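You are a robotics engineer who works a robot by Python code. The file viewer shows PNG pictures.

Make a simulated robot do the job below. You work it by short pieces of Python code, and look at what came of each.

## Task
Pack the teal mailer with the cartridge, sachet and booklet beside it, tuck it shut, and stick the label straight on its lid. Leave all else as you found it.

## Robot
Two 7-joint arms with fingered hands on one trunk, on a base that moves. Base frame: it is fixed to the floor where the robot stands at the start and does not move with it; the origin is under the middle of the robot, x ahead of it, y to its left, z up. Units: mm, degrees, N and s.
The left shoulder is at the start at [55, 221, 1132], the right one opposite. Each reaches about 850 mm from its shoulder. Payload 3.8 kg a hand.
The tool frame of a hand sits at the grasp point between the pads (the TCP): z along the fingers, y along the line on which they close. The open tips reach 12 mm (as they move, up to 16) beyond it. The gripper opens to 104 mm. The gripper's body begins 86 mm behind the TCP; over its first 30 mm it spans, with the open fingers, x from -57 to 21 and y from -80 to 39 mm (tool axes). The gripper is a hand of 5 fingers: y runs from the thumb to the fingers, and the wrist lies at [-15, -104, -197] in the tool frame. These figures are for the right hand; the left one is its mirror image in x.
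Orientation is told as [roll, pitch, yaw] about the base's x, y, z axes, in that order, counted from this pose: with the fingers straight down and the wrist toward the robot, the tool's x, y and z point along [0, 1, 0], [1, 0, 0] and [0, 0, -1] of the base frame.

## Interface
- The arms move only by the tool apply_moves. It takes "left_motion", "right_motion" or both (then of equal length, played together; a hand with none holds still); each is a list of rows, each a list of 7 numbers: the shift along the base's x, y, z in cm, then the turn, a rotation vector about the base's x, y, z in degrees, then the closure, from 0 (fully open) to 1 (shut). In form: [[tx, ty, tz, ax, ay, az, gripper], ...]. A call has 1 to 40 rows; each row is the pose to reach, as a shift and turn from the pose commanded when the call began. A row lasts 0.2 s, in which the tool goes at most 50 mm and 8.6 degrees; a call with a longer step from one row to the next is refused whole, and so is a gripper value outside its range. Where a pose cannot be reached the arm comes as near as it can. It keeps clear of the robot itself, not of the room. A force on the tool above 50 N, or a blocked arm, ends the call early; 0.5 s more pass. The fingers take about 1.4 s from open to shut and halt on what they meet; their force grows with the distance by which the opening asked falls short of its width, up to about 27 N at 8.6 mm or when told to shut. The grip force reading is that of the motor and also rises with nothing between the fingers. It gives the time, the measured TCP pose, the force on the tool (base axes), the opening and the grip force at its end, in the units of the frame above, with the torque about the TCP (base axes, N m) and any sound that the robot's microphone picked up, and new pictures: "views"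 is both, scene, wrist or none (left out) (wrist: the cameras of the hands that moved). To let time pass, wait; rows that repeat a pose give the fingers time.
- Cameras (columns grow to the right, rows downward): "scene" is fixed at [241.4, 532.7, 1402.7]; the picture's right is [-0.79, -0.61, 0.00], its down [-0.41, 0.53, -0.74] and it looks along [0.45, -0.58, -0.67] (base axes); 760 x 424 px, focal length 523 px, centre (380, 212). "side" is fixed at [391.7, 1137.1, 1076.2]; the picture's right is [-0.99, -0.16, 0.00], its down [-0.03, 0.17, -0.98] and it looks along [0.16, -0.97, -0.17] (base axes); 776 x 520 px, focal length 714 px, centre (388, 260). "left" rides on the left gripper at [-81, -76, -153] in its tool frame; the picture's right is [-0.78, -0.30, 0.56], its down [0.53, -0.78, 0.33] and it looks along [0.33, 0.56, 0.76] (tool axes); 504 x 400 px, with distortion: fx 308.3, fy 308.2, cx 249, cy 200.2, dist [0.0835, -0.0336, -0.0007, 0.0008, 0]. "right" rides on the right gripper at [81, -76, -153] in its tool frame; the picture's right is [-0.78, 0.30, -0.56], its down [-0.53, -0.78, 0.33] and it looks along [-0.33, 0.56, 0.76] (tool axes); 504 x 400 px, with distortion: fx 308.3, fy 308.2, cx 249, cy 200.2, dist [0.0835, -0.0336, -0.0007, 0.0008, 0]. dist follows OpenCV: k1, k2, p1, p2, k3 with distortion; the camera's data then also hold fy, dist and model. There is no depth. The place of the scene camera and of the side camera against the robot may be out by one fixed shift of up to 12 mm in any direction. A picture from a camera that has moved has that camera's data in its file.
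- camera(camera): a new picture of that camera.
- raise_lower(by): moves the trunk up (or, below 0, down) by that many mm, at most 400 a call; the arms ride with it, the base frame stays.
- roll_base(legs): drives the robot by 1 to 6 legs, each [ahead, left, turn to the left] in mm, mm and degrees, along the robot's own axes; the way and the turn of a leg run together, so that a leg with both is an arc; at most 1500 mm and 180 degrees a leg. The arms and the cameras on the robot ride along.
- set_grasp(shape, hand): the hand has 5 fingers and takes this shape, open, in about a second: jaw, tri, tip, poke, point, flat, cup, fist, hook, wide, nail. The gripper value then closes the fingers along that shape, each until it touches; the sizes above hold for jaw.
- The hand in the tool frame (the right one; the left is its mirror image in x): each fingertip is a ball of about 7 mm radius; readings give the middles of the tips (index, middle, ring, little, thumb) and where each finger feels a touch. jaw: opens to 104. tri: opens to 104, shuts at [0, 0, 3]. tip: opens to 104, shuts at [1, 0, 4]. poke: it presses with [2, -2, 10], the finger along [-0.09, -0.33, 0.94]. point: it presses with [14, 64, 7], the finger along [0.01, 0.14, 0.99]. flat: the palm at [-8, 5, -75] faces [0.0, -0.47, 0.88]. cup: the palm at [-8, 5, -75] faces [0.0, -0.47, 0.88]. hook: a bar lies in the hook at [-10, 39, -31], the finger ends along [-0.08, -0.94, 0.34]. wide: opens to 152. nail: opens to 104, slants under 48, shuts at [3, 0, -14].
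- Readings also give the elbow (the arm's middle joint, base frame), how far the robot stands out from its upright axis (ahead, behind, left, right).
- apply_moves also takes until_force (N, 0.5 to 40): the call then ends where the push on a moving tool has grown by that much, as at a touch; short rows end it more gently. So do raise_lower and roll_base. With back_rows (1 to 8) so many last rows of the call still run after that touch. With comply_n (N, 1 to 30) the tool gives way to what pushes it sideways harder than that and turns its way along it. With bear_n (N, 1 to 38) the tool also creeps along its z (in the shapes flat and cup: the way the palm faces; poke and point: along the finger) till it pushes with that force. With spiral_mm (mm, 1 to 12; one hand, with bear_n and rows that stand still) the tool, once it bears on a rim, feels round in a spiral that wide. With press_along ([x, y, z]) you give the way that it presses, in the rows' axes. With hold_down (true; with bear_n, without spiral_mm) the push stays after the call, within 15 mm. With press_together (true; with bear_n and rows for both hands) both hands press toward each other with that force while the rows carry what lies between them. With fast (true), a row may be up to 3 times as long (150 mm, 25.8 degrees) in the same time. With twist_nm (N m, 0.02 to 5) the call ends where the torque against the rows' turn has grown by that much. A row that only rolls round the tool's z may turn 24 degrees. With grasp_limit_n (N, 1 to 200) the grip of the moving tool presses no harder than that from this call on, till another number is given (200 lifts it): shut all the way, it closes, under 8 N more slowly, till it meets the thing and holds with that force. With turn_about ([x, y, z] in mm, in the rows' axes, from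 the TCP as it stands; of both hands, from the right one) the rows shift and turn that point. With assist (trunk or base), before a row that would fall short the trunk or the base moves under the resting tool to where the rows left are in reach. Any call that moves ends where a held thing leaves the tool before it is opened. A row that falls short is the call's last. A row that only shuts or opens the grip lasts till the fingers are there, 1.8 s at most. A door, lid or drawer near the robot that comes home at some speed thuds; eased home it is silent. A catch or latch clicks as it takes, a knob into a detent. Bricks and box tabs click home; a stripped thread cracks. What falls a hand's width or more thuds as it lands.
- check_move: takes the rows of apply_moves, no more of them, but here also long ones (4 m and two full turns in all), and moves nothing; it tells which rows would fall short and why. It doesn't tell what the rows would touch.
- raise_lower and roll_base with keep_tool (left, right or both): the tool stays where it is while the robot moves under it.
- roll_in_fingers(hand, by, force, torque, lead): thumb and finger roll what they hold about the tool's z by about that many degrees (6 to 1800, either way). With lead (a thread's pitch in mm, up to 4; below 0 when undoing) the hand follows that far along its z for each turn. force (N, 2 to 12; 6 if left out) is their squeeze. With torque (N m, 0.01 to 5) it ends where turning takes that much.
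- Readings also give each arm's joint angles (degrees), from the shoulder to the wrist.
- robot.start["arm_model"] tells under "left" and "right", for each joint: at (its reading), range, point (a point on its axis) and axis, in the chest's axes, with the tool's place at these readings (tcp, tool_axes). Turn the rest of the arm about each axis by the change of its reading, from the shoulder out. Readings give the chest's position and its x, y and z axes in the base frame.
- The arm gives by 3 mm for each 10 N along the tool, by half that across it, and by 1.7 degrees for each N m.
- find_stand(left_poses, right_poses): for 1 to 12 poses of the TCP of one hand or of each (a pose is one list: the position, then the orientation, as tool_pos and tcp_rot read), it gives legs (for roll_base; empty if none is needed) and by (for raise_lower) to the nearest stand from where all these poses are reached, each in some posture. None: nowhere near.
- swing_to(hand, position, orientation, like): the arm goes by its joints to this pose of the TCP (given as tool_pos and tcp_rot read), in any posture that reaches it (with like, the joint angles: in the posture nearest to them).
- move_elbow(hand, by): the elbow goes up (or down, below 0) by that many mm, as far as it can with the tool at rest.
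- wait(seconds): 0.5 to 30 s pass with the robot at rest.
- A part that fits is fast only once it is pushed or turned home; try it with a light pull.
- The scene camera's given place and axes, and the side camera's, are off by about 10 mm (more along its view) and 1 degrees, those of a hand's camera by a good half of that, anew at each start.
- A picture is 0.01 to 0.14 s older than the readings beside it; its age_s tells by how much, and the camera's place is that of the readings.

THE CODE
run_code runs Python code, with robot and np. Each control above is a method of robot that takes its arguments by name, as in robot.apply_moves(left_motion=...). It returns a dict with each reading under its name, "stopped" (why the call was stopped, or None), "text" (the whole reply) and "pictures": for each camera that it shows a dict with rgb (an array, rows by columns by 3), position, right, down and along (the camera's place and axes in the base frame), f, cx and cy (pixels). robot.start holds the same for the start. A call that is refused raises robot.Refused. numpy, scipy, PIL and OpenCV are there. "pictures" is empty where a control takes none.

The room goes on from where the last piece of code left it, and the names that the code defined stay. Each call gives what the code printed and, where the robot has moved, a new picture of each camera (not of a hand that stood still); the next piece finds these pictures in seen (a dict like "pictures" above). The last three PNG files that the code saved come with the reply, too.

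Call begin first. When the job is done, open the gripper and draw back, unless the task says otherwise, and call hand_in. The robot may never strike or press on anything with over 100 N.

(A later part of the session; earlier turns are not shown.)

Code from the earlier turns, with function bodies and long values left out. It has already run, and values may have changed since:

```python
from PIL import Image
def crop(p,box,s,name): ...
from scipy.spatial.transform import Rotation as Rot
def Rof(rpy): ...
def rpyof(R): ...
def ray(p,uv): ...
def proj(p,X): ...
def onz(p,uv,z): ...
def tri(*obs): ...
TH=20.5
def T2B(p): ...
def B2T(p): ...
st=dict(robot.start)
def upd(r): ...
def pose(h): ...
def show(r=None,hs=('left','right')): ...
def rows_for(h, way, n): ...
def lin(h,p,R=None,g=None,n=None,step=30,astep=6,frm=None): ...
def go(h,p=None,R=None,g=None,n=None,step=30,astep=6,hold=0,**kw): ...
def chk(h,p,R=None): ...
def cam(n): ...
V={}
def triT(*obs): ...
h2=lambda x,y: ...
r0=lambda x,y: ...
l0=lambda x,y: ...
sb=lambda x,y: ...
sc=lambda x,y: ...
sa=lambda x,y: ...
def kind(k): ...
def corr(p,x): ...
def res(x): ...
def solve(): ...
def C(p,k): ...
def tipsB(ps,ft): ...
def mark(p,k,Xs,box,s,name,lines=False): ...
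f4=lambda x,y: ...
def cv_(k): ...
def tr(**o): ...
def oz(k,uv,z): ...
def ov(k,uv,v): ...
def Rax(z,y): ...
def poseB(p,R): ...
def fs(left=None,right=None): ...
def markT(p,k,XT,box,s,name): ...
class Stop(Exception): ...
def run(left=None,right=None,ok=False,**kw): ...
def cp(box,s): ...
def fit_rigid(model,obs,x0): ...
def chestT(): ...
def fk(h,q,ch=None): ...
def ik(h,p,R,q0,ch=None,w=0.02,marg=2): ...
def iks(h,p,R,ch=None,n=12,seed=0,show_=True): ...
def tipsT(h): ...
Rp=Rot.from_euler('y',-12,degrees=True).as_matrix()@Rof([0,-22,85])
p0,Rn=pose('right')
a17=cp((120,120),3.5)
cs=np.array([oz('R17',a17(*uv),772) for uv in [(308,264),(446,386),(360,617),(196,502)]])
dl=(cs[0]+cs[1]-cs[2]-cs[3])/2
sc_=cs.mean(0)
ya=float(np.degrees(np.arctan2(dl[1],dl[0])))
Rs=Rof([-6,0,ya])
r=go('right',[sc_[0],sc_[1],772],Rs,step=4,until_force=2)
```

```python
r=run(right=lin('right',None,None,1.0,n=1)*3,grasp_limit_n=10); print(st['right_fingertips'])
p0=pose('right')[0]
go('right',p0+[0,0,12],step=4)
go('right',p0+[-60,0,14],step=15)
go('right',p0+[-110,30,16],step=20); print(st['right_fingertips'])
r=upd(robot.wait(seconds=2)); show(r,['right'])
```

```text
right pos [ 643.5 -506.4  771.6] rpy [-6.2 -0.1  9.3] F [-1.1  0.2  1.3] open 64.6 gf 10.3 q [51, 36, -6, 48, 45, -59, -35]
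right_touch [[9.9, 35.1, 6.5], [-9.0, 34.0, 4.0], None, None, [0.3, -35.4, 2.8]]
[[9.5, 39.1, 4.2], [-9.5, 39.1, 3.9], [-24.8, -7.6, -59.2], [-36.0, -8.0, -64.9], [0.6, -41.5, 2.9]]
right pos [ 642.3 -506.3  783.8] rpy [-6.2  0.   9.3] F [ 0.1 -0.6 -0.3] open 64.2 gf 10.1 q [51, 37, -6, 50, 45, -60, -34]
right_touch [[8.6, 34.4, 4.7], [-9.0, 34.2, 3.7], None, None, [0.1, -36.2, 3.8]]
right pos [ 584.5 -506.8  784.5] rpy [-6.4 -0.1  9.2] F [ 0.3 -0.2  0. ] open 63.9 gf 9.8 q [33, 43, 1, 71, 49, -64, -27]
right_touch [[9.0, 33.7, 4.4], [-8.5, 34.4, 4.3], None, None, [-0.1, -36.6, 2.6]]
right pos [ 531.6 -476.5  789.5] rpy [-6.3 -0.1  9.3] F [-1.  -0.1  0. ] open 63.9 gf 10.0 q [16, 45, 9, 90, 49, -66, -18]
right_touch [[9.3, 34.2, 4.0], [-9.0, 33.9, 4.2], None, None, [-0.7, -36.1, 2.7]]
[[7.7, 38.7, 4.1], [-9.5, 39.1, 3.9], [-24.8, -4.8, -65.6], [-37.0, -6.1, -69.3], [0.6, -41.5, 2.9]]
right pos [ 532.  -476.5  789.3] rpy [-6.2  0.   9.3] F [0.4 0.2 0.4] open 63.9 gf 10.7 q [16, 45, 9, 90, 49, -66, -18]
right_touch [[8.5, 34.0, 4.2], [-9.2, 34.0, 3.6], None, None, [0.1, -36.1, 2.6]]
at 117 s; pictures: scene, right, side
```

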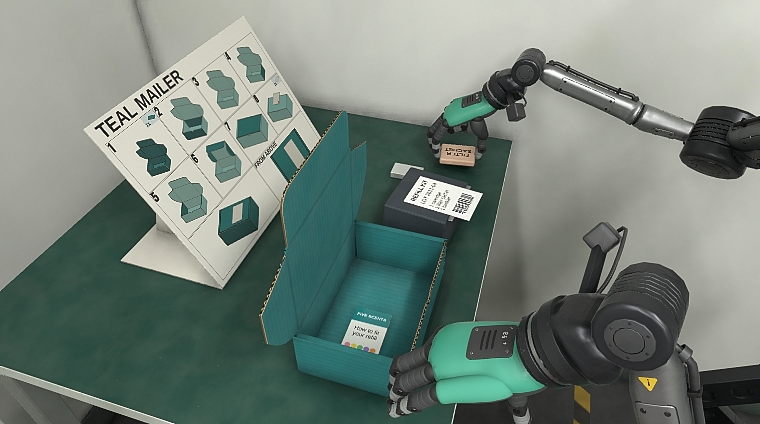

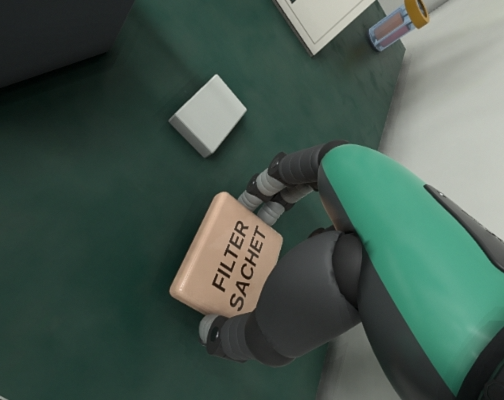

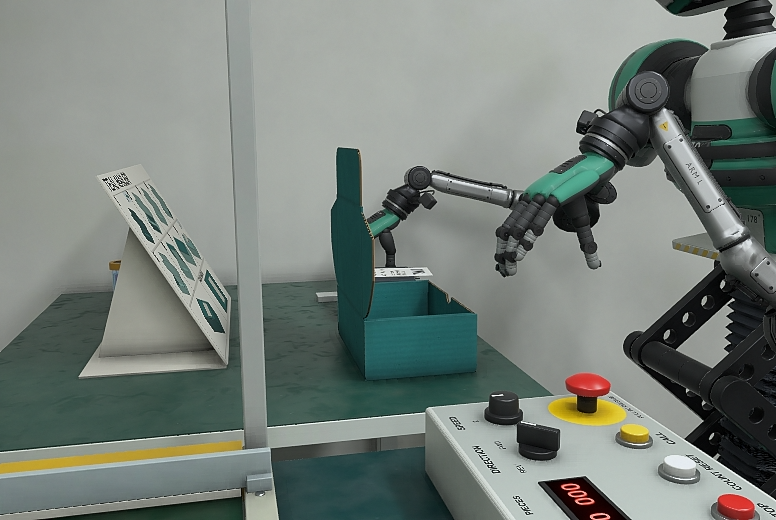

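```python
Rs=Rof([-6,0,1])
go('right',[535,-440,868],Rs,step=10)
go('right',[545,-250,872],Rs,step=12)
go('right',[557,-102,868],Rs,step=10)
r=go('right',[559,-102,800],Rs,step=5,until_force=2)
```

```text
right pos [ 536.5 -440.   868. ] rpy [-5.9 -0.1  1.1] F [ 0.2  0.7 -0.1] open 63.9 gf 9.9 q [21, 46, 7, 102, 42, -78, 0]
right_touch [[8.8, 33.2, 4.3], [-9.8, 34.5, 4.4], None, None, [0.4, -35.5, 2.2]]
right pos [ 544.  -248.9  872.1] rpy [-5.8  0.   1.1] F [-0.6  0.5 -0.6] open 63.6 gf 10.3 q [32, 33, -16, 113, 22, -90, 21]
right_touch [[9.6, 33.9, 4.0], [-8.9, 34.4, 3.6], None, None, [0.7, -36.3, 2.6]]
right pos [ 558.  -103.   867.4] rpy [-5.8  0.1  1.2] F [ 0.   0.6 -0.7] open 63.4 gf 9.7 q [42, 16, -33, 106, 8, -96, 31]
right_touch [[8.5, 33.8, 3.6], [-9.1, 34.2, 4.1], None, None, [-0.9, -35.7, 2.4]]
right pos [ 559.  -101.1  799.3] rpy [-6.2  0.2  1.2] F [-0.  -0.4  1. ] open 63.4 gf 9.7 q [37, 17, -35, 101, 5, -87, 33]
right_touch [[9.8, 33.9, 3.6], [-9.6, 34.1, 4.6], None, None, [-0.4, -35.5, 2.5]]
at 130 s; pictures: scene, right, side
```

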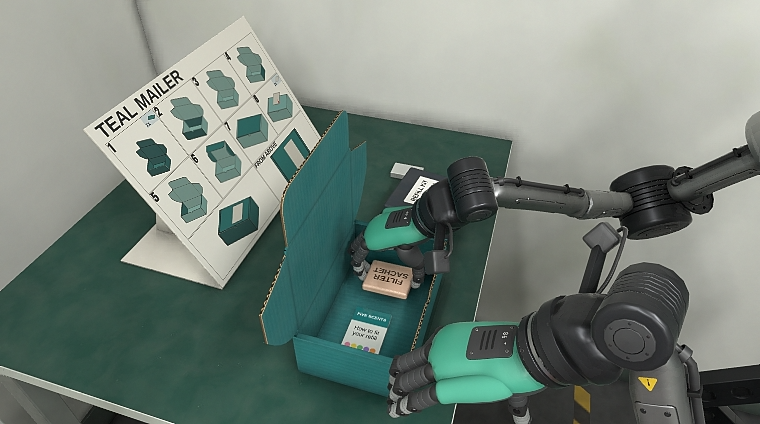

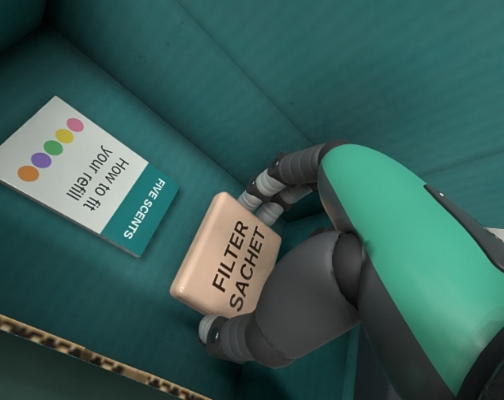

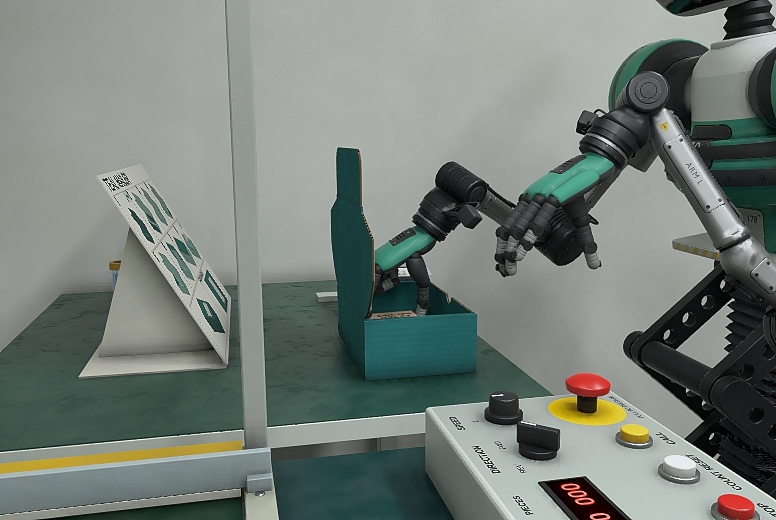

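```python
r=go('right',[557,-102,772],Rs,step=4,until_force=2)
p0,Rn=pose('right')
run(right=[(p0,Rn,g) for g in (0.42,0.32,0.24,0.24)])
go('right',p0+[0,0,110],Rs,step=12)
go('right',[500,-150,930],[0,0,25],step=25)
```

```text
STOPPED: stopped in row 7 (right hand): the force on the tool changed by as much as was asked; the commanded pose now lies on the row's line, as far along as the tool got
right pos [ 558.  -102.7  776.5] rpy [-6.2 -0.1  0.5] F [ 0.4 -0.4  0.2] open 63.4 gf 10.2 q [35, 17, -36, 100, 3, -83, 34]
right_touch [[7.8, 33.7, 4.3], [-8.7, 33.9, 3.9], None, None, [-0.2, -36.2, 2.8]]
right pos [ 558.  -102.7  776.6] rpy [-6.2 -0.1  0.6] F [-0.6  0.4  0.2] open 77.7 gf 0.0 q [35, 17, -36, 100, 3, -83, 34]
right pos [ 556.5 -102.1  885.3] rpy [-6.3  0.   1.1] F [ 0.6 -0.   0.4] open 77.7 gf 0.1 q [44, 15, -32, 107, 8, -99, 29]
right pos [ 502.  -151.3  931.8] rpy [ 0.4 -0.3 24.8] F [ 0.3 -0.2 -0.5] open 77.7 gf 0.0 q [36, 25, -14, 121, 37, -99, 8]
at 138 s; pictures: scene, right, side
```

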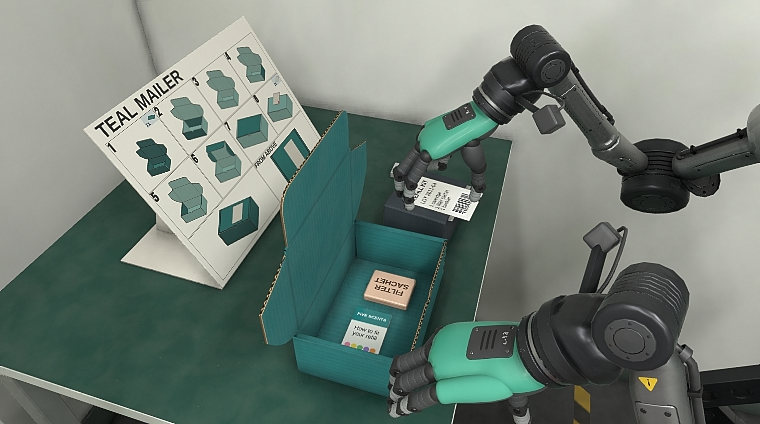

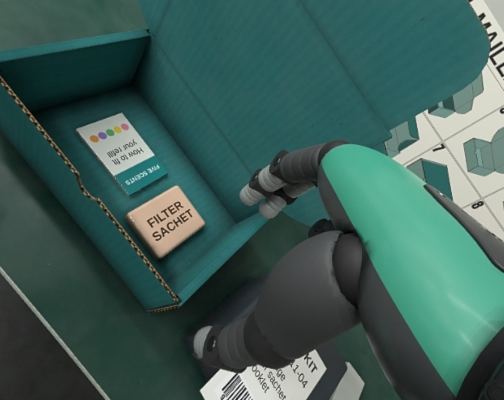

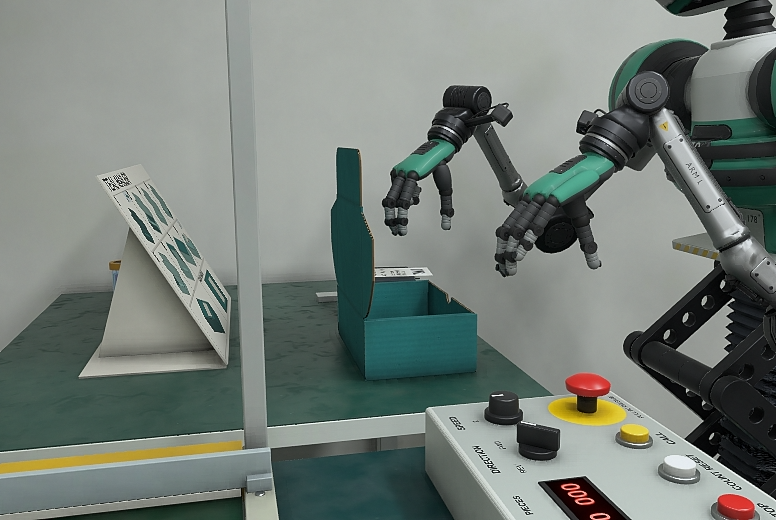

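```python
a5=cp((150,10),4.5); a3=cp((300,10),8)
print('cap top centre',tr(R3=a3(541,290),R5=a5(913,130),R17=(359,57),R10=(486,54),D=(117,261)))
print(ov('D',(117,261),-514))
for k in ('R17','R10','R9','R11'): print(k,proj(cv_(k),T2B([1027,-514,832])),proj(cv_(k),T2B([1027,-514,760])))
chk('right',[380,-330,900],[0,0,80])
go('right',[400,-330,900],[0,-5,80],step=25); print(st['stands out'],B2T(st['right_elbow']))
V['R18']=cam('right'); crop(V['R18'],(0,0,504,400),2,'a.png')
im=Image.new('RGB',(1200,800))
for i,(k,c) in enumerate([('R17',(340,65)),('R10',(465,68)),('R9',(390,35)),('R11',(463,50))]):
    im.paste(Image.fromarray(V[k]['rgb']).crop((c[0]-50,c[1]-33,c[0]+50,c[1]+34)).resize((600,402),Image.BICUBIC),(600*(i%2),400*(i//2)))
im.save('b.png')
```

```text
cap top centre (array([1028. , -514.8,  830.1]), [1.0, 1.7, 0.2, 2.3, 2.5])
[1028. -514.  833.]
R17 [[359.8  56.2]] [[317.7  77.8]]
R10 [[488.8  51.7]] [[439.3  81.9]]
R9 [[409.4  20.5]] [[370.   52.8]]
R11 [[486.2  37.1]] [[439.7  67.2]]
every row is in reach
right fingertips at the last pose, as now bent (base frame): [[452.0, -133.0, 895.0], [470.0, -129.0, 895.0], [496.0, -178.0, 954.0], [507.0, -178.0, 961.0], [479.0, -223.0, 896.0]]
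right pos [ 397.5 -330.1  900.2] rpy [-0.3 -4.9 80.3] F [ 0.4  0.  -0.1] open 77.7 gf 0.2 q [10, 52, 16, 109, 97, -99, -62]
[486.0, 356.0, 334.0, 526.0] [  90.9 -458.8  961.8]
at 140 s; pictures: scene, right, side, a.png, b.png
```

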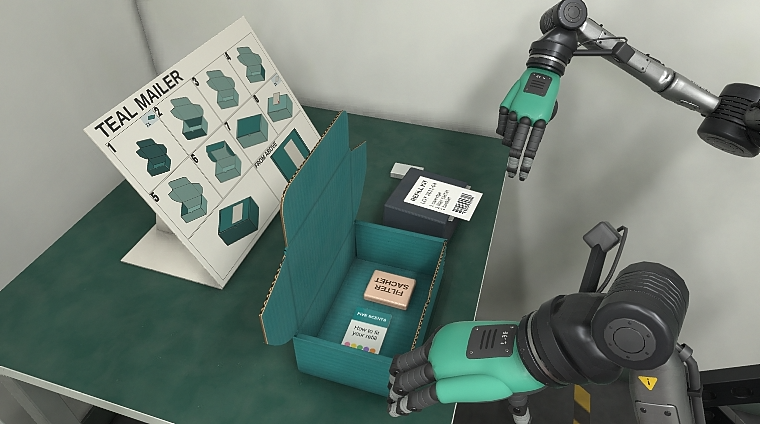

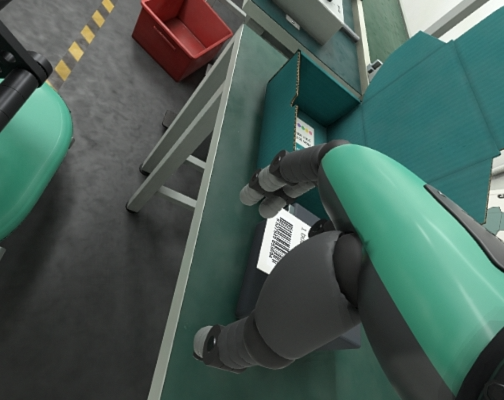

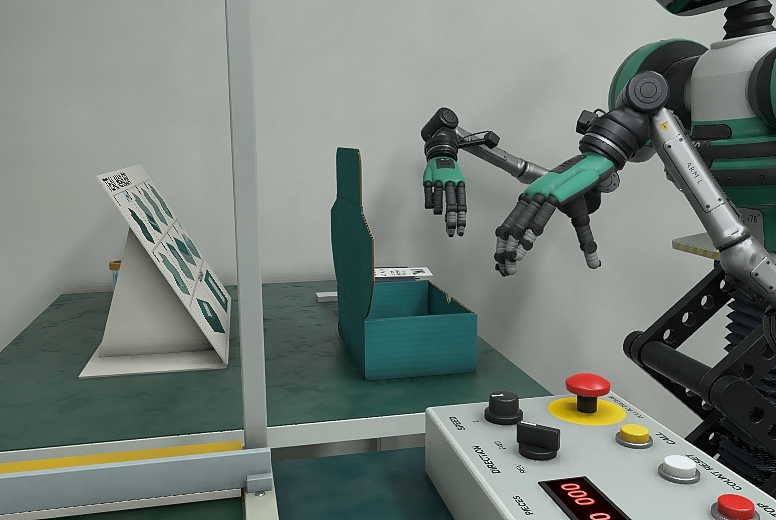

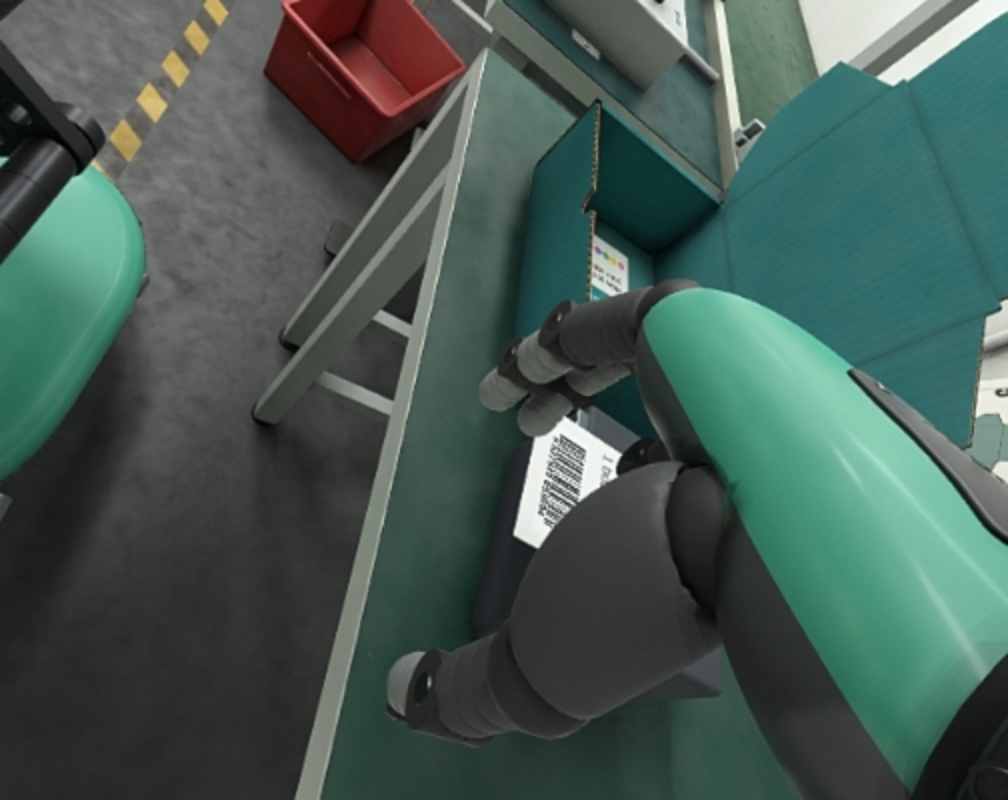

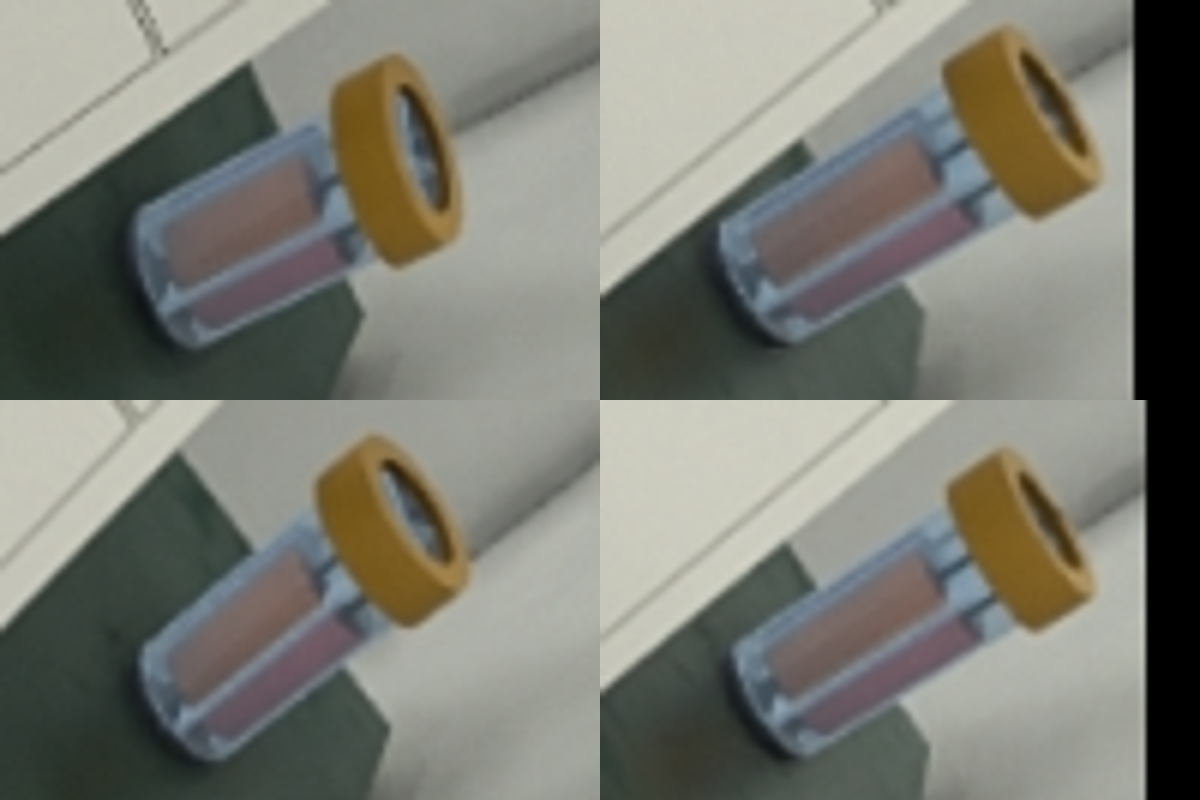

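```python
def ang(k,a,b):
    return np.arccos(ray(cv_(k),a)[1]@ray(cv_(k),b)[1])
b17=cp((290,32),6); o=B2T(cv_('R17')['position'])
print('cap dia',ang('R17',b17(392,53),b17(440,255))*np.linalg.norm(o-[1028,-514,828]),ang('R17',b17(340,85),b17(400,268))*np.linalg.norm(o-[1028,-514,815]),'body',ang('R17',b17(140,205),b17(200,348))*np.linalg.norm(o-[1028,-514,762]))
print('legs',oz('R18',h2(262,420),0),oz('R18',h2(290,345),0),'base',[oz('R18',h2(*uv),300) for uv in [(147,260),(0,480),(100,170)]],'knee',[oz('R18',h2(*uv),790) for uv in [(105,135),(0,262)]])
go('right',[420,-330,1020],[0,-40,20],step=30)
go('left',[380,170,1080],[0,-55,0],step=30)
CH={0:(chestT(),st['trunk travel left (down, up)'])}
r=upd(robot.raise_lower(by=-100)); show(r); CH[-100]=(chestT(),st['trunk travel left (down, up)']); print(CH,st['stands out'])
```

```text
cap dia 49.986167642457 47.83942529276243 body 41.98686875501974
legs [462.2 133.7   0. ] [458.7 305.2   0. ] base [array([222.5, 126. , 300. ]), array([ 218.2, -183.7,  300. ]), array([130.7, 219.6, 300. ])] knee [array([ 239.4, -170.3,  790. ]), array([ 238.7, -252.3,  790. ])]
right pos [ 419.7 -329.9 1019.8] rpy [  0.4 -40.1  20. ] F [-0.7  0.1  0.1] open 77.7 gf 0.0 q [-5, 21, 46, 141, 74, -68, -22]
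left pos [407.7 131.8 922.8] rpy [ 0.  -2.8 -0.1] F [0.5 0.1 1.1] open 103.7 gf 0.0 q [20, 13, -20, 144, 1, -113, 24]
left pos [416.4 131.5 771.7] rpy [ 0.3  2.2 -0.1] F [-3.   0.6 18.3] open 102.6 gf 0.0 q [21, 12, -21, 146, -2, -112, 23]
right pos [ 431.9 -328.7  881.3] rpy [  2.2 -35.3  18.8] F [ 0.1  0.3 -0.1] open 77.7 gf 0.0 q [-9, 25, 51, 144, 80, -64, -20]
left_touch [None, [9.9, 62.4, 10.2], None, None, None]
{0: ((array([  15.3,   -0.3, 1139. ]), array([[ 1. ,  0. ,  0.2],
       [-0. ,  1. , -0. ],
       [-0.2,  0. ,  1. ]])), [-212.0, 245.0]), -100: ((array([  56.5,    0.3, 1028.1]), array([[ 1. ,  0. ,  0.3],
       [-0. ,  1. , -0. ],
       [-0.3,  0. ,  1. ]])), [-112.0, 345.0])} [496.0, 356.0, 335.0, 470.0]
at 145 s; pictures: scene, right, left, side
```

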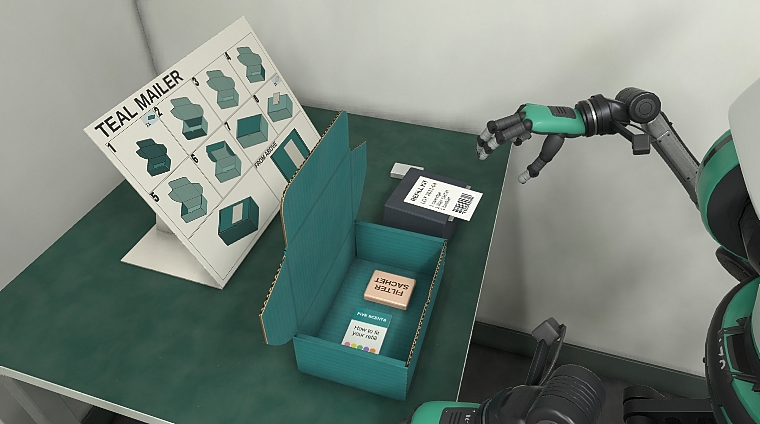

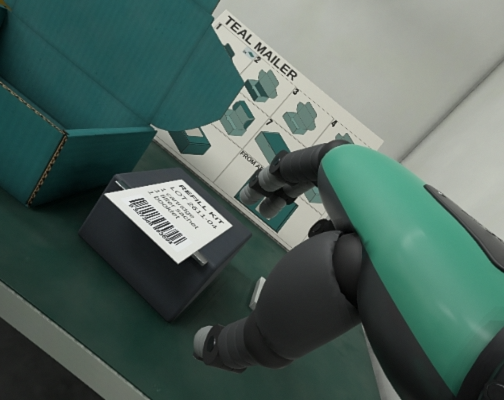

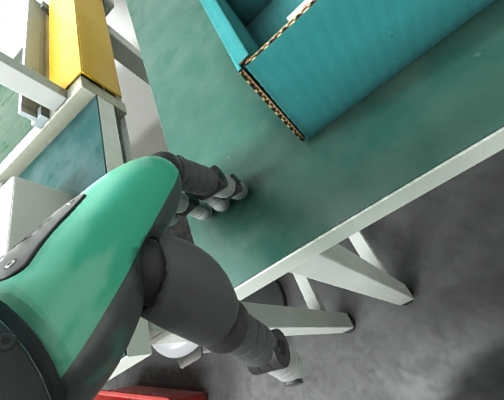

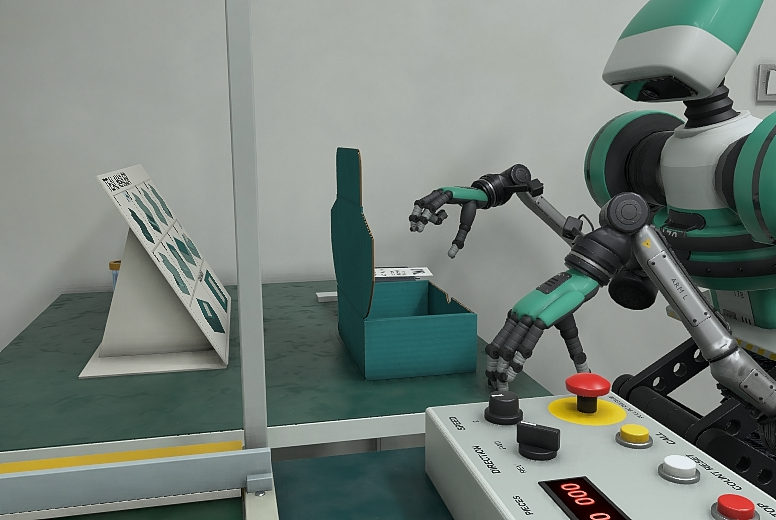

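```python
r=upd(robot.raise_lower(by=60)); show(r); CH[-40]=(chestT(),st['trunk travel left (down, up)'])
_run2=run
def run(left=None,right=None,tol=8,**kw):
    r=_run2(left=left,right=right,**kw)
    if not r.get('stopped') and not any(k in kw for k in('bear_n','comply_n')):
        for h,w in (('left',left),('right',right)):
            if w:
                p,R=pose(h); e=np.linalg.norm(p-w[-1][0]); ea=np.degrees(Rot.from_matrix(R@w[-1][1].T).magnitude())
                if e>tol or ea>4: print(r['text'][-400:]); raise Stop(f'{h} short by {e:.0f} mm {ea:.0f} deg')
    return r
for k,(c,t) in CH.items(): print(k,c[0],np.degrees(np.arcsin(c[1][0,2])).round(1),t)
chk('left',[470,200,1000],[0,-45,0])
```

```text
left pos [418.1 130.2 820.9] rpy [-0.1  5.3  0.1] F [ 0.1  1.  -0.1] open 103.9 gf 0.1 q [16, 9, -18, 138, -1, -110, 20]
right pos [ 434.9 -329.8  939.7] rpy [  2.5 -35.5  18.8] F [-0.4 -0.7  0.8] open 77.7 gf 0.1 q [-12, 28, 45, 140, 76, -60, -20]
0 [  15.3   -0.3 1139. ] 9.0 [-212.0, 245.0]
-100 [  56.5    0.3 1028.1] 17.6 [-112.0, 345.0]
-40 [  31.7   -0.3 1094.2] 12.2 [-172.0, 285.0]
left hand would fall short: row 1, 2, 3, 4 (row 1: joint 4 at its end (1 is at the shoulder); short by 13.0 mm and 3.0 degrees; the last pose is in reach with the trunk moved by 100.0 mm; with assist the robot looks for a place from which the rows are in reach)
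left fingertips at the last pose, as now bent (base frame): [[412.0, 362.0, 1040.0], [408.0, 377.0, 1040.0], [399.0, 393.0, 1044.0], [380.0, 402.0, 1055.0], [332.0, 339.0, 958.0]]
at 147 s; pictures: scene, right, left, side
```

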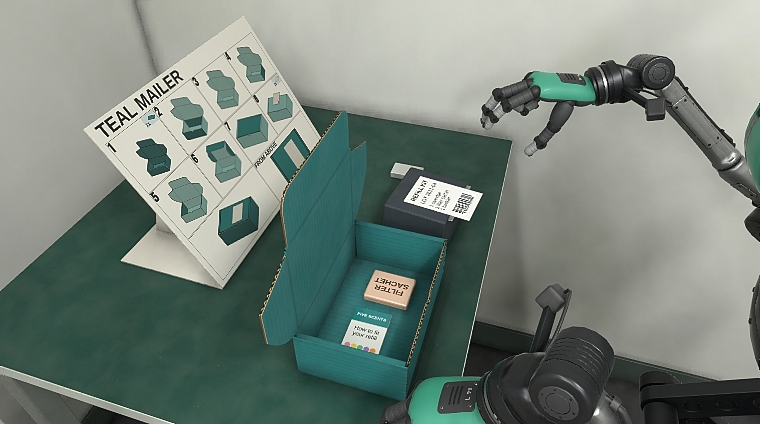

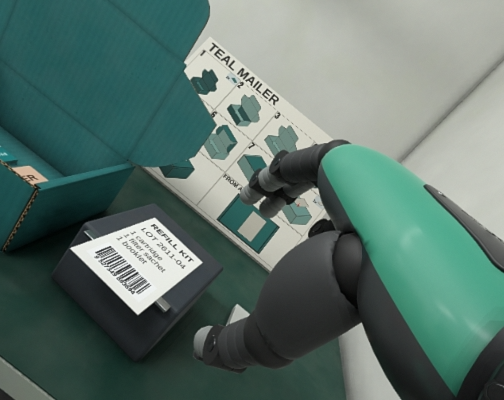

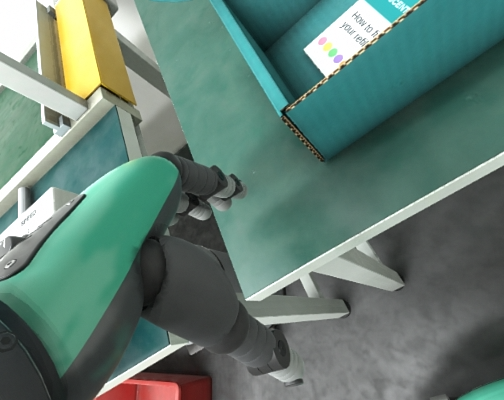

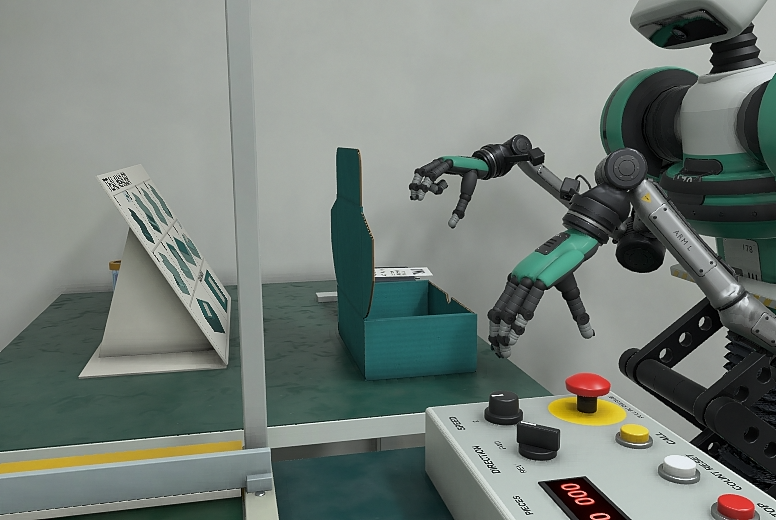

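```python
V['S19']=seen['scene'];V['D19']=seen['side']
crop(V['S19'],(600,300,760,424),6,'a.png'); crop(V['D19'],(580,180,776,470),4,'b.png')
print(tr(S19=(652,385),D19=(632,362)))
for v in(-150,-100,-50,0,100): print(v,ov('D19',(619,362),v),ov('D19',(670,270),v),ov('D19',(601,140),v))
```

```text
(array([ 145.3, -110.2,  693.9]), [0.9, 0.9])
-150 [ 145. -150.  681.] [  58. -150.  842.] [ 199. -150. 1065.]
-100 [ 174. -100.  699.] [  91. -100.  852.] [ 226. -100. 1065.]
-50 [203. -50. 717.] [123. -50. 863.] [ 252.  -50. 1066.]
0 [232.   0. 734.] [156.   0. 873.] [ 278.    0. 1066.]
100 [290. 100. 770.] [222. 100. 894.] [ 331.  100. 1067.]
at 147 s; pictures: a.png, b.png
```

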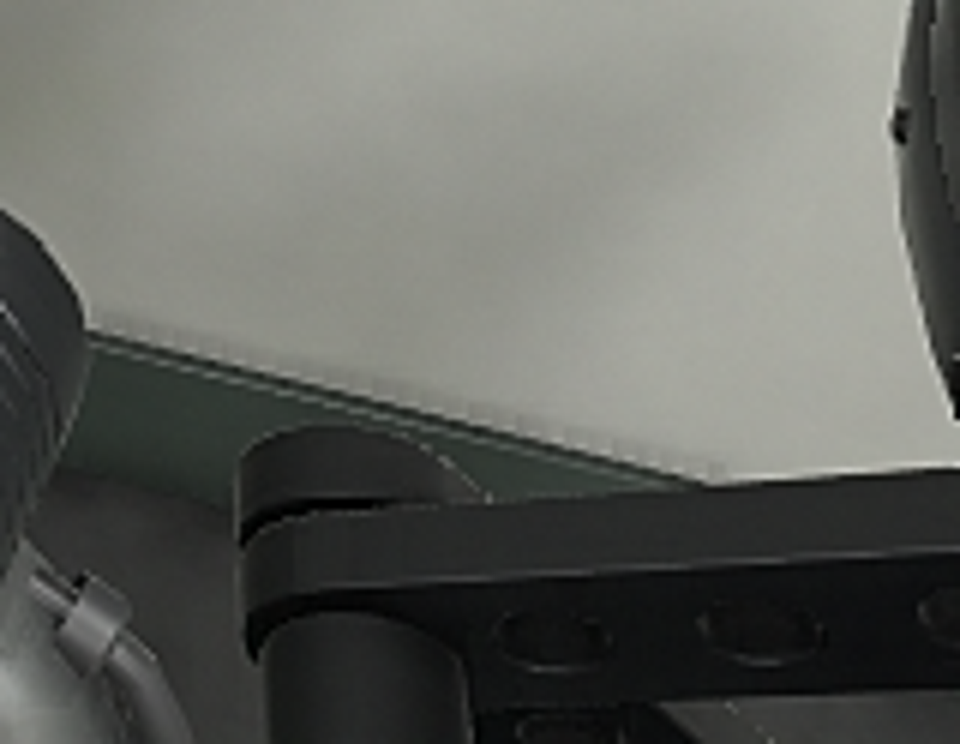

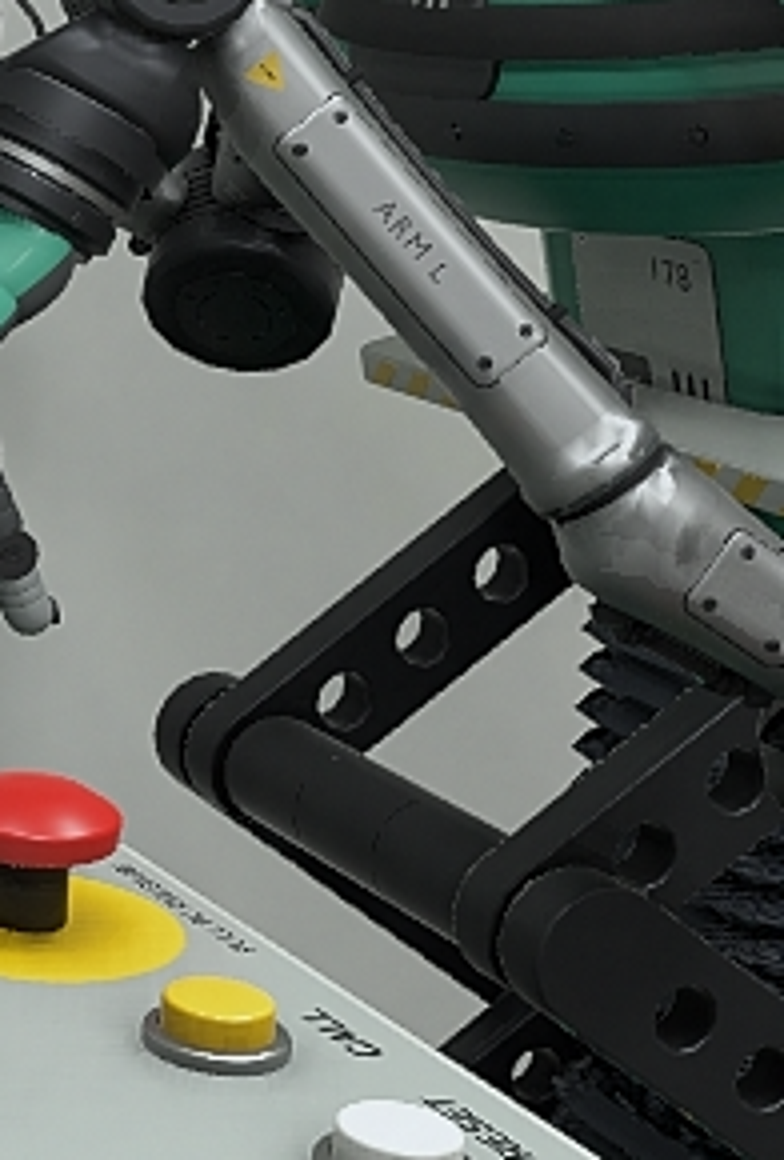

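```python
print('estop',tr(D19=(588,383),R15=(213,42)))
go('left',[350,260,830],[0,0,0],step=25)
c=chk('left',[130,350,600],[0,-20,0])
if 'every row' in c['text']: go('left',[130,350,600],[0,-20,0],step=30)
def Rgr(yaw,phi):
    # side grasp, thumb left; yaw of tool z to the left of +u, then pitched down about v
    return Rot.from_euler('y',phi,degrees=True).as_matrix()@Rax([np.cos(np.radians(yaw)),np.sin(np.radians(yaw)),0],[0,-1,0])
HP={'wrist':(-15,-104,-197),'cam':(81,-76,-153),'thumbtip':(0,-52,3),'thumbbase':(0,-80,-100),'fingerback':(0,56,-5),'pip':(0,60,-40),'knuckle':(0,39,-86),'littlekn':(-58,30,-80),'littlelow':(-50,-10,-60)}
cart=np.array([1028,-514.5,797])
chs=(CH[-100][0][0]+[185,-160,0],CH[-100][0][1])
for yaw,phi in [(20,30),(24,30)]:
    R=Rgr(yaw,phi); print(yaw,phi,rpyof(R),{k:(cart+R@np.array(v)).round().tolist() for k,v in HP.items()})
    iks('right',cart,R,chs,n=6)
```

```text
estop (array([527.3, 460.7, 881.5]), [4.4, 4.4])
left pos [401.2 165.7 824.9] rpy [0.2 3.9 0. ] F [ 0.6 -0.2  0.5] open 103.9 gf 0.0 q [12, 15, -13, 144, 5, -108, 20]
-12.6, 27.6, 45.4, 139.8, 76.4, -60.3, -20.3]
right_elbow: [114.4, -354.0, 855.7]
left joints allow a turn about the tool's z of: [240.0, -20.0]
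trunk travel left (down, up): [-172.0, 285.0]
robot x, y, heading: [0.6, -2.7, 20.7]
stands out: [488.0, 356.0, 346.0, 471.0]
chest position: [29.4, 10.8, 1095.9]
chest axes: [[0.9161, 0.3412, -0.2107], [-0.3489, 0.9372, 0.0005], [0.1976, 0.0731, 0.9776]]
Traceback (most recent call last):
  File "code39", line 3, in <module>
    go('left',[350,260,830],[0,0,0],step=25)
    ~~^^^^^^^^^^^^^^^^^^^^^^^^^^^^^^^^^^^^^^
  File "code4", line 52, in go
    return run(**{h:w},**kw)
  File "code37", line 10, in run
    if e>tol or ea>4: print(r['text'][-400:]); raise Stop(f'{h} short by {e:.0f} mm {ea:.0f} deg')
                                               ^^^^^^^^^^^^^^^^^^^^^^^^^^^^^^^^^^^^^^^^^^^^^^^^^^^
Stop: left short by 107 mm 4 deg
at 147 s; pictures: scene, left, side
```

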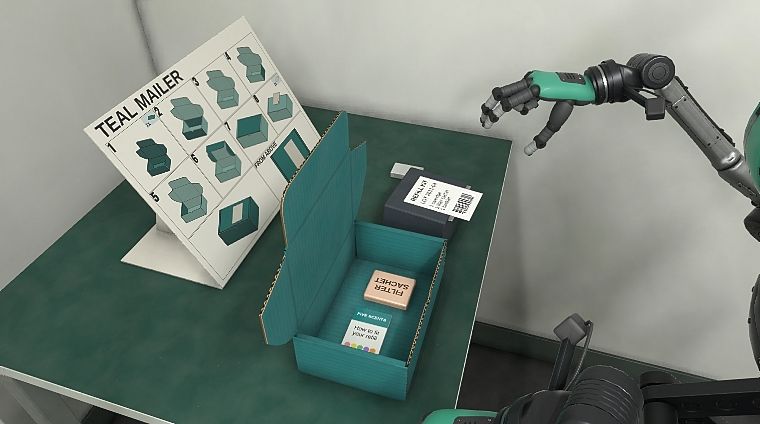

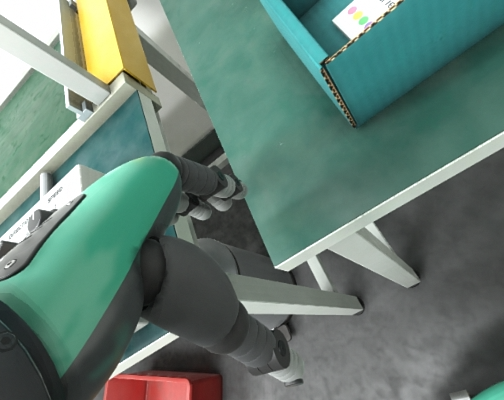

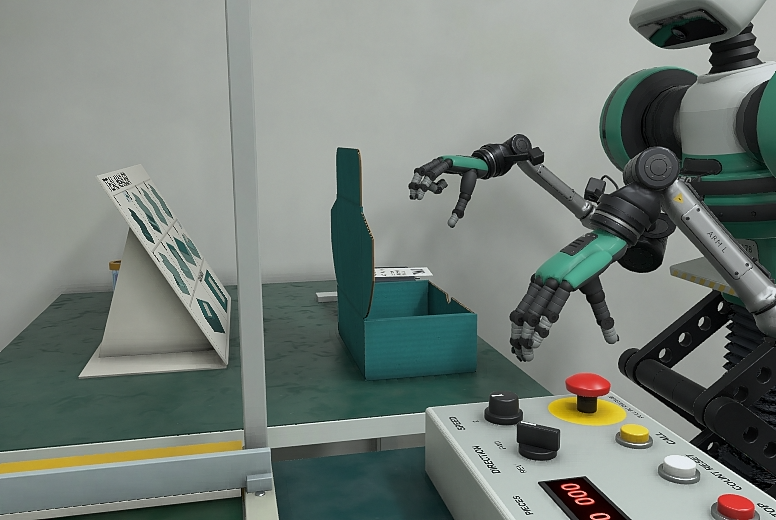

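```python
r=upd(robot.raise_lower(by=120,keep_tool='left')); show(r); CH[80]=(chestT(),st['trunk travel left (down, up)']); print(CH[80])
for P_,R_ in [([320,280,800],[0,-10,0]),([130,350,680],[0,-20,0])]:
    c=chk('left',P_,R_)
    if 'every row' in c['text']: go('left',P_,R_,step=30)
    else: break
def Rgr(yaw,phi):
    # side grasp, thumb left; yaw of tool z to the left of +u, then pitched down about v
    return Rot.from_euler('y',phi,degrees=True).as_matrix()@Rax([np.cos(np.radians(yaw)),np.sin(np.radians(yaw)),0],[0,-1,0])
HP={'wrist':(-15,-104,-197),'cam':(81,-76,-153),'thumbtip':(0,-52,3),'thumbbase':(0,-80,-100),'fingerback':(0,56,-5),'pip':(0,60,-40),'knuckle':(0,39,-86),'littlekn':(-58,30,-80),'littlelow':(-50,-10,-60)}
cart=np.array([1028,-514.5,797])
chs=(CH[-100][0][0]+[185,-160,0],CH[-100][0][1])
for yaw,phi in [(20,30),(24,30)]:
    R=Rgr(yaw,phi); print(yaw,phi,rpyof(R),{k:(cart+R@np.array(v)).round().tolist() for k,v in HP.items()})
    iks('right',cart,R,chs,n=6)
```

```text
left pos [401.  164.9 823.1] rpy [ 0.2  4.1 -0. ] F [0.5 0.1 1. ] open 103.9 gf 0.0 q [-4, 17, -15, 125, 2, -81, 22]
right pos [ 433.3 -329.7 1059. ] rpy [  2.2 -35.6  18.9] F [-0.6  0.6  0.4] open 77.7 gf 0.0 q [-16, 32, 37, 134, 72, -56, -19]
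((array([  -8.4,   -0.3, 1219.4]), array([[ 1. ,  0. ,  0.1],
       [-0. ,  1. , -0. ],
       [-0.1,  0. ,  1. ]])), [-292.0, 165.0])
every row is in reach
left fingertips at the last pose, as now bent (base frame): [[259.0, 389.0, 809.0], [254.0, 404.0, 808.0], [248.0, 421.0, 812.0], [237.0, 433.0, 830.0], [148.0, 354.0, 789.0]]
left pos [320.9 278.3 803.5] rpy [ -0.3 -10.2  -0.2] F [-0.3  0.6 -0.1] open 103.9 gf 0.0 q [-43, 27, 9, 135, 10, -42, 20]
every row is in reach
left fingertips at the last pose, as now bent (base frame): [[53.0, 389.0, 695.0], [48.0, 404.0, 694.0], [41.0, 421.0, 699.0], [27.0, 431.0, 716.0], [-53.0, 355.0, 656.0]]
left pos [128.5 351.4 676.7] rpy [  0.1 -20.    0.1] F [ 0.2 -0.4  0.3] open 103.9 gf 0.0 q [-66, 20, 12, 106, 7, 19, 16]
20 30 [ 61.5   9.8 -72.5] {'wrist': [829.0, -484.0, 894.0], 'cam': [921.0, -495.0, 952.0], 'thumbtip': [1015.0, -465.0, 804.0], 'thumbbase': [923.0, -474.0, 858.0], 'fingerback': [1041.0, -569.0, 790.0], 'pip': [1013.0, -585.0, 806.0], 'knuckle': [970.0, -581.0, 831.0], 'littlekn': [943.0, -570.0, 779.0], 'littlelow': [951.0, -526.0, 784.0]}
  q [74, -11, 45, 57, -28, -38, 65] elbow [ 532. -344.  871.] wrist [ 829. -484.  895.]
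  q [67, 24, -23, 57, 4, -45, 114] elbow [ 502. -491.  860.] wrist [ 829. -484.  895.]
  q [73, 33, -43, 57, 12, -44, 127] elbow [ 502. -523.  889.] wrist [ 829. -484.  894.]
  q [65, 19, -11, 57, -2, -45, 106] elbow [ 503. -468.  848.] wrist [ 829. -484.  895.]
  q [67, -3, 26, 57, -20, -41, 79] elbow [ 520. -380.  849.] wrist [ 829. -484.  895.]
24 30 [ 62.2  11.7 -68.9] {'wrist': [828.0, -500.0, 895.0], 'cam': [921.0, -507.0, 952.0], 'thumbtip': [1012.0, -466.0, 806.0], 'thumbbase': [921.0, -482.0, 859.0], 'fingerback': [1044.0, -568.0, 788.0], 'pip': [1017.0, -586.0, 803.0], 'knuckle': [974.0, -585.0, 828.0], 'littlekn': [946.0, -574.0, 777.0], 'littlelow': [952.0, -530.0, 783.0]}
  q [73, -9, 43, 57, -20, -40, 61] elbow [ 532. -356.  869.] wrist [ 828. -499.  895.]
  q [67, 27, -24, 57, 12, -43, 110] elbow [ 500. -501.  864.] wrist [ 828. -499.  895.]
  q [74, 35, -44, 57, 20, -40, 123] elbow [ 500. -530.  893.] wrist [ 828. -499.  895.]
  q [65, 20, -10, 57, 6, -44, 100] elbow [ 502. -474.  850.] wrist [ 828. -499.  895.]
  q [68, -1, 26, 57, -12, -42, 73] elbow [ 520. -390.  850.] wrist [ 828. -499.  895.]
at 153 s; pictures: scene, right, left, side
```

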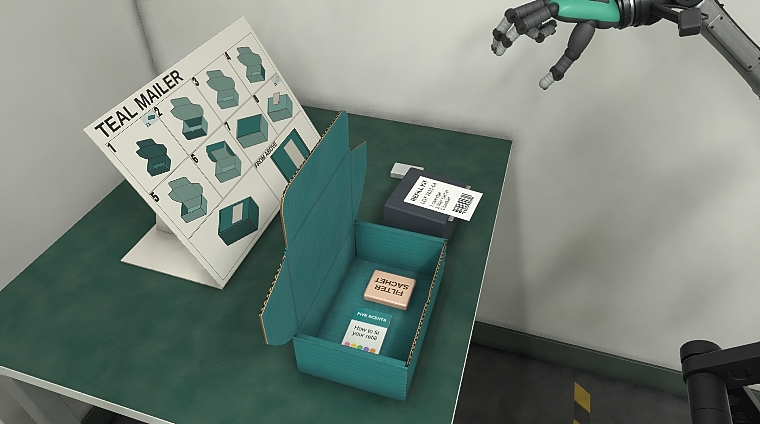

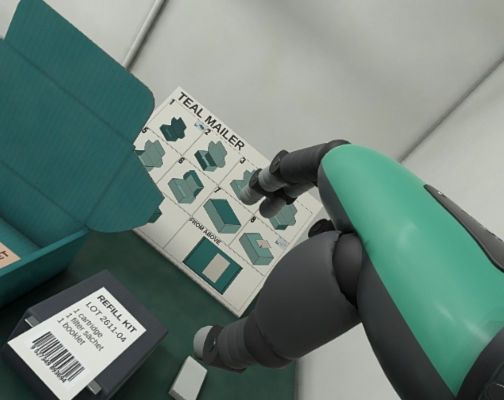

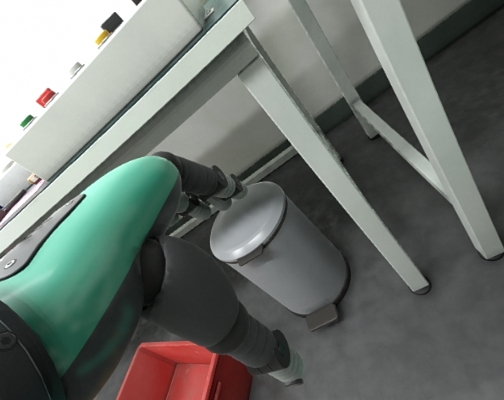

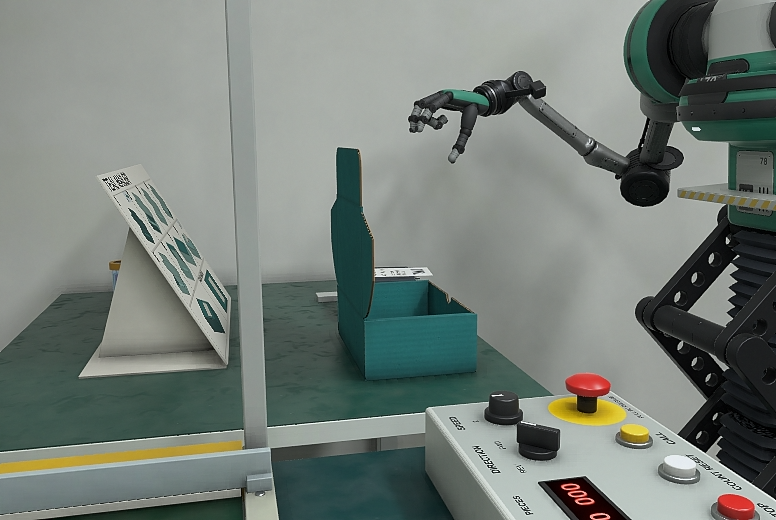

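```python
Rg=Rgr(20,30)
c=chk('right',[500,-290,1000],Rg)
go('right',[500,-290,1000],Rg,step=30); print(st['stands out'],B2T(st['right_elbow']))
if st['stands out'][3]>410:
    r=upd(robot.move_elbow(hand='right',by=-60)); show(r,['right']); print(st['stands out'],B2T(st['right_elbow']))
```

```text
every row is in reach
right fingertips at the last pose, as now bent (base frame): [[604.0, -127.0, 998.0], [596.0, -130.0, 982.0], [518.0, -128.0, 1005.0], [507.0, -133.0, 1000.0], [542.0, -57.0, 1007.0]]
right pos [ 499.1 -288.9 1000.9] rpy [ 61.4  10.2 -72.5] F [ 0.  -0.8  0.5] open 77.7 gf 0.1 q [-4, 10, 5, 134, -9, -69, 101]
[533.0, 356.0, 415.0, 368.0] [  20.4 -271.3  926.7]
at 157 s; pictures: scene, right, side
```

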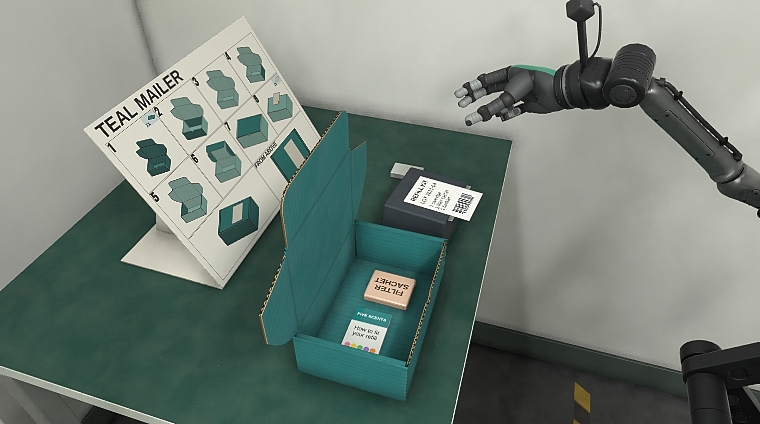

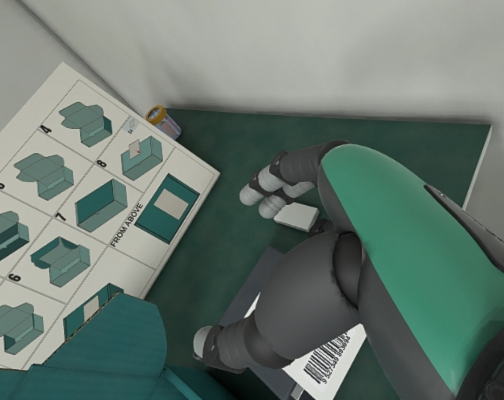

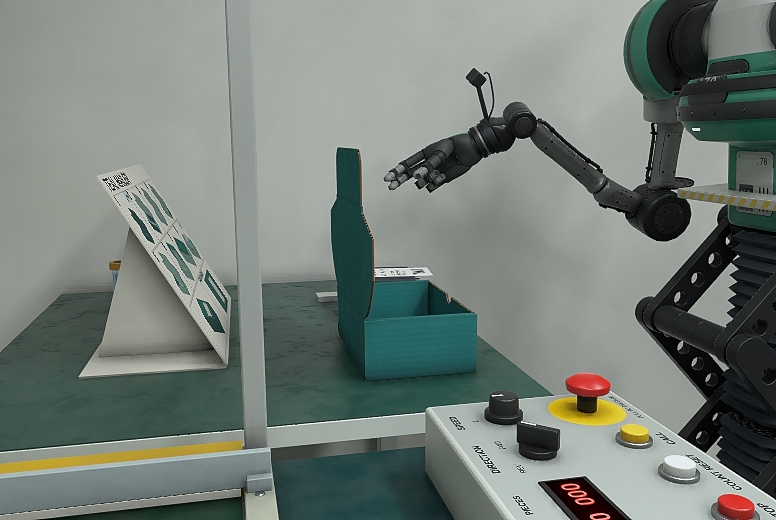

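```python
def baseT(): 
    x,y,h=st['robot x, y, heading']; return np.r_[B2T([x,y,0])[:2],h-TH].round(1)
r=upd(robot.roll_base(legs=[[0,-160,0],[120,0,0]])); show(r); print(baseT(),st['stands out'])
```

```text
left pos [251.9 186.8 677.7] rpy [  0.1 -19.8  -0.2] F [1.8 0.5 1.2] open 103.9 gf 0.1 q [-66, 20, 12, 106, 7, 19, 16]
right pos [ 620.  -454.5  998.7] rpy [ 61.2  10.  -72.6] F [-0.5 -0.4 -1. ] open 77.7 gf 0.0 q [-4, 10, 5, 134, -9, -68, 100]
[ 124.6 -163.2   -0.3] [534.0, 368.0, 415.0, 369.0]
at 160 s; pictures: scene, right, left, side
```

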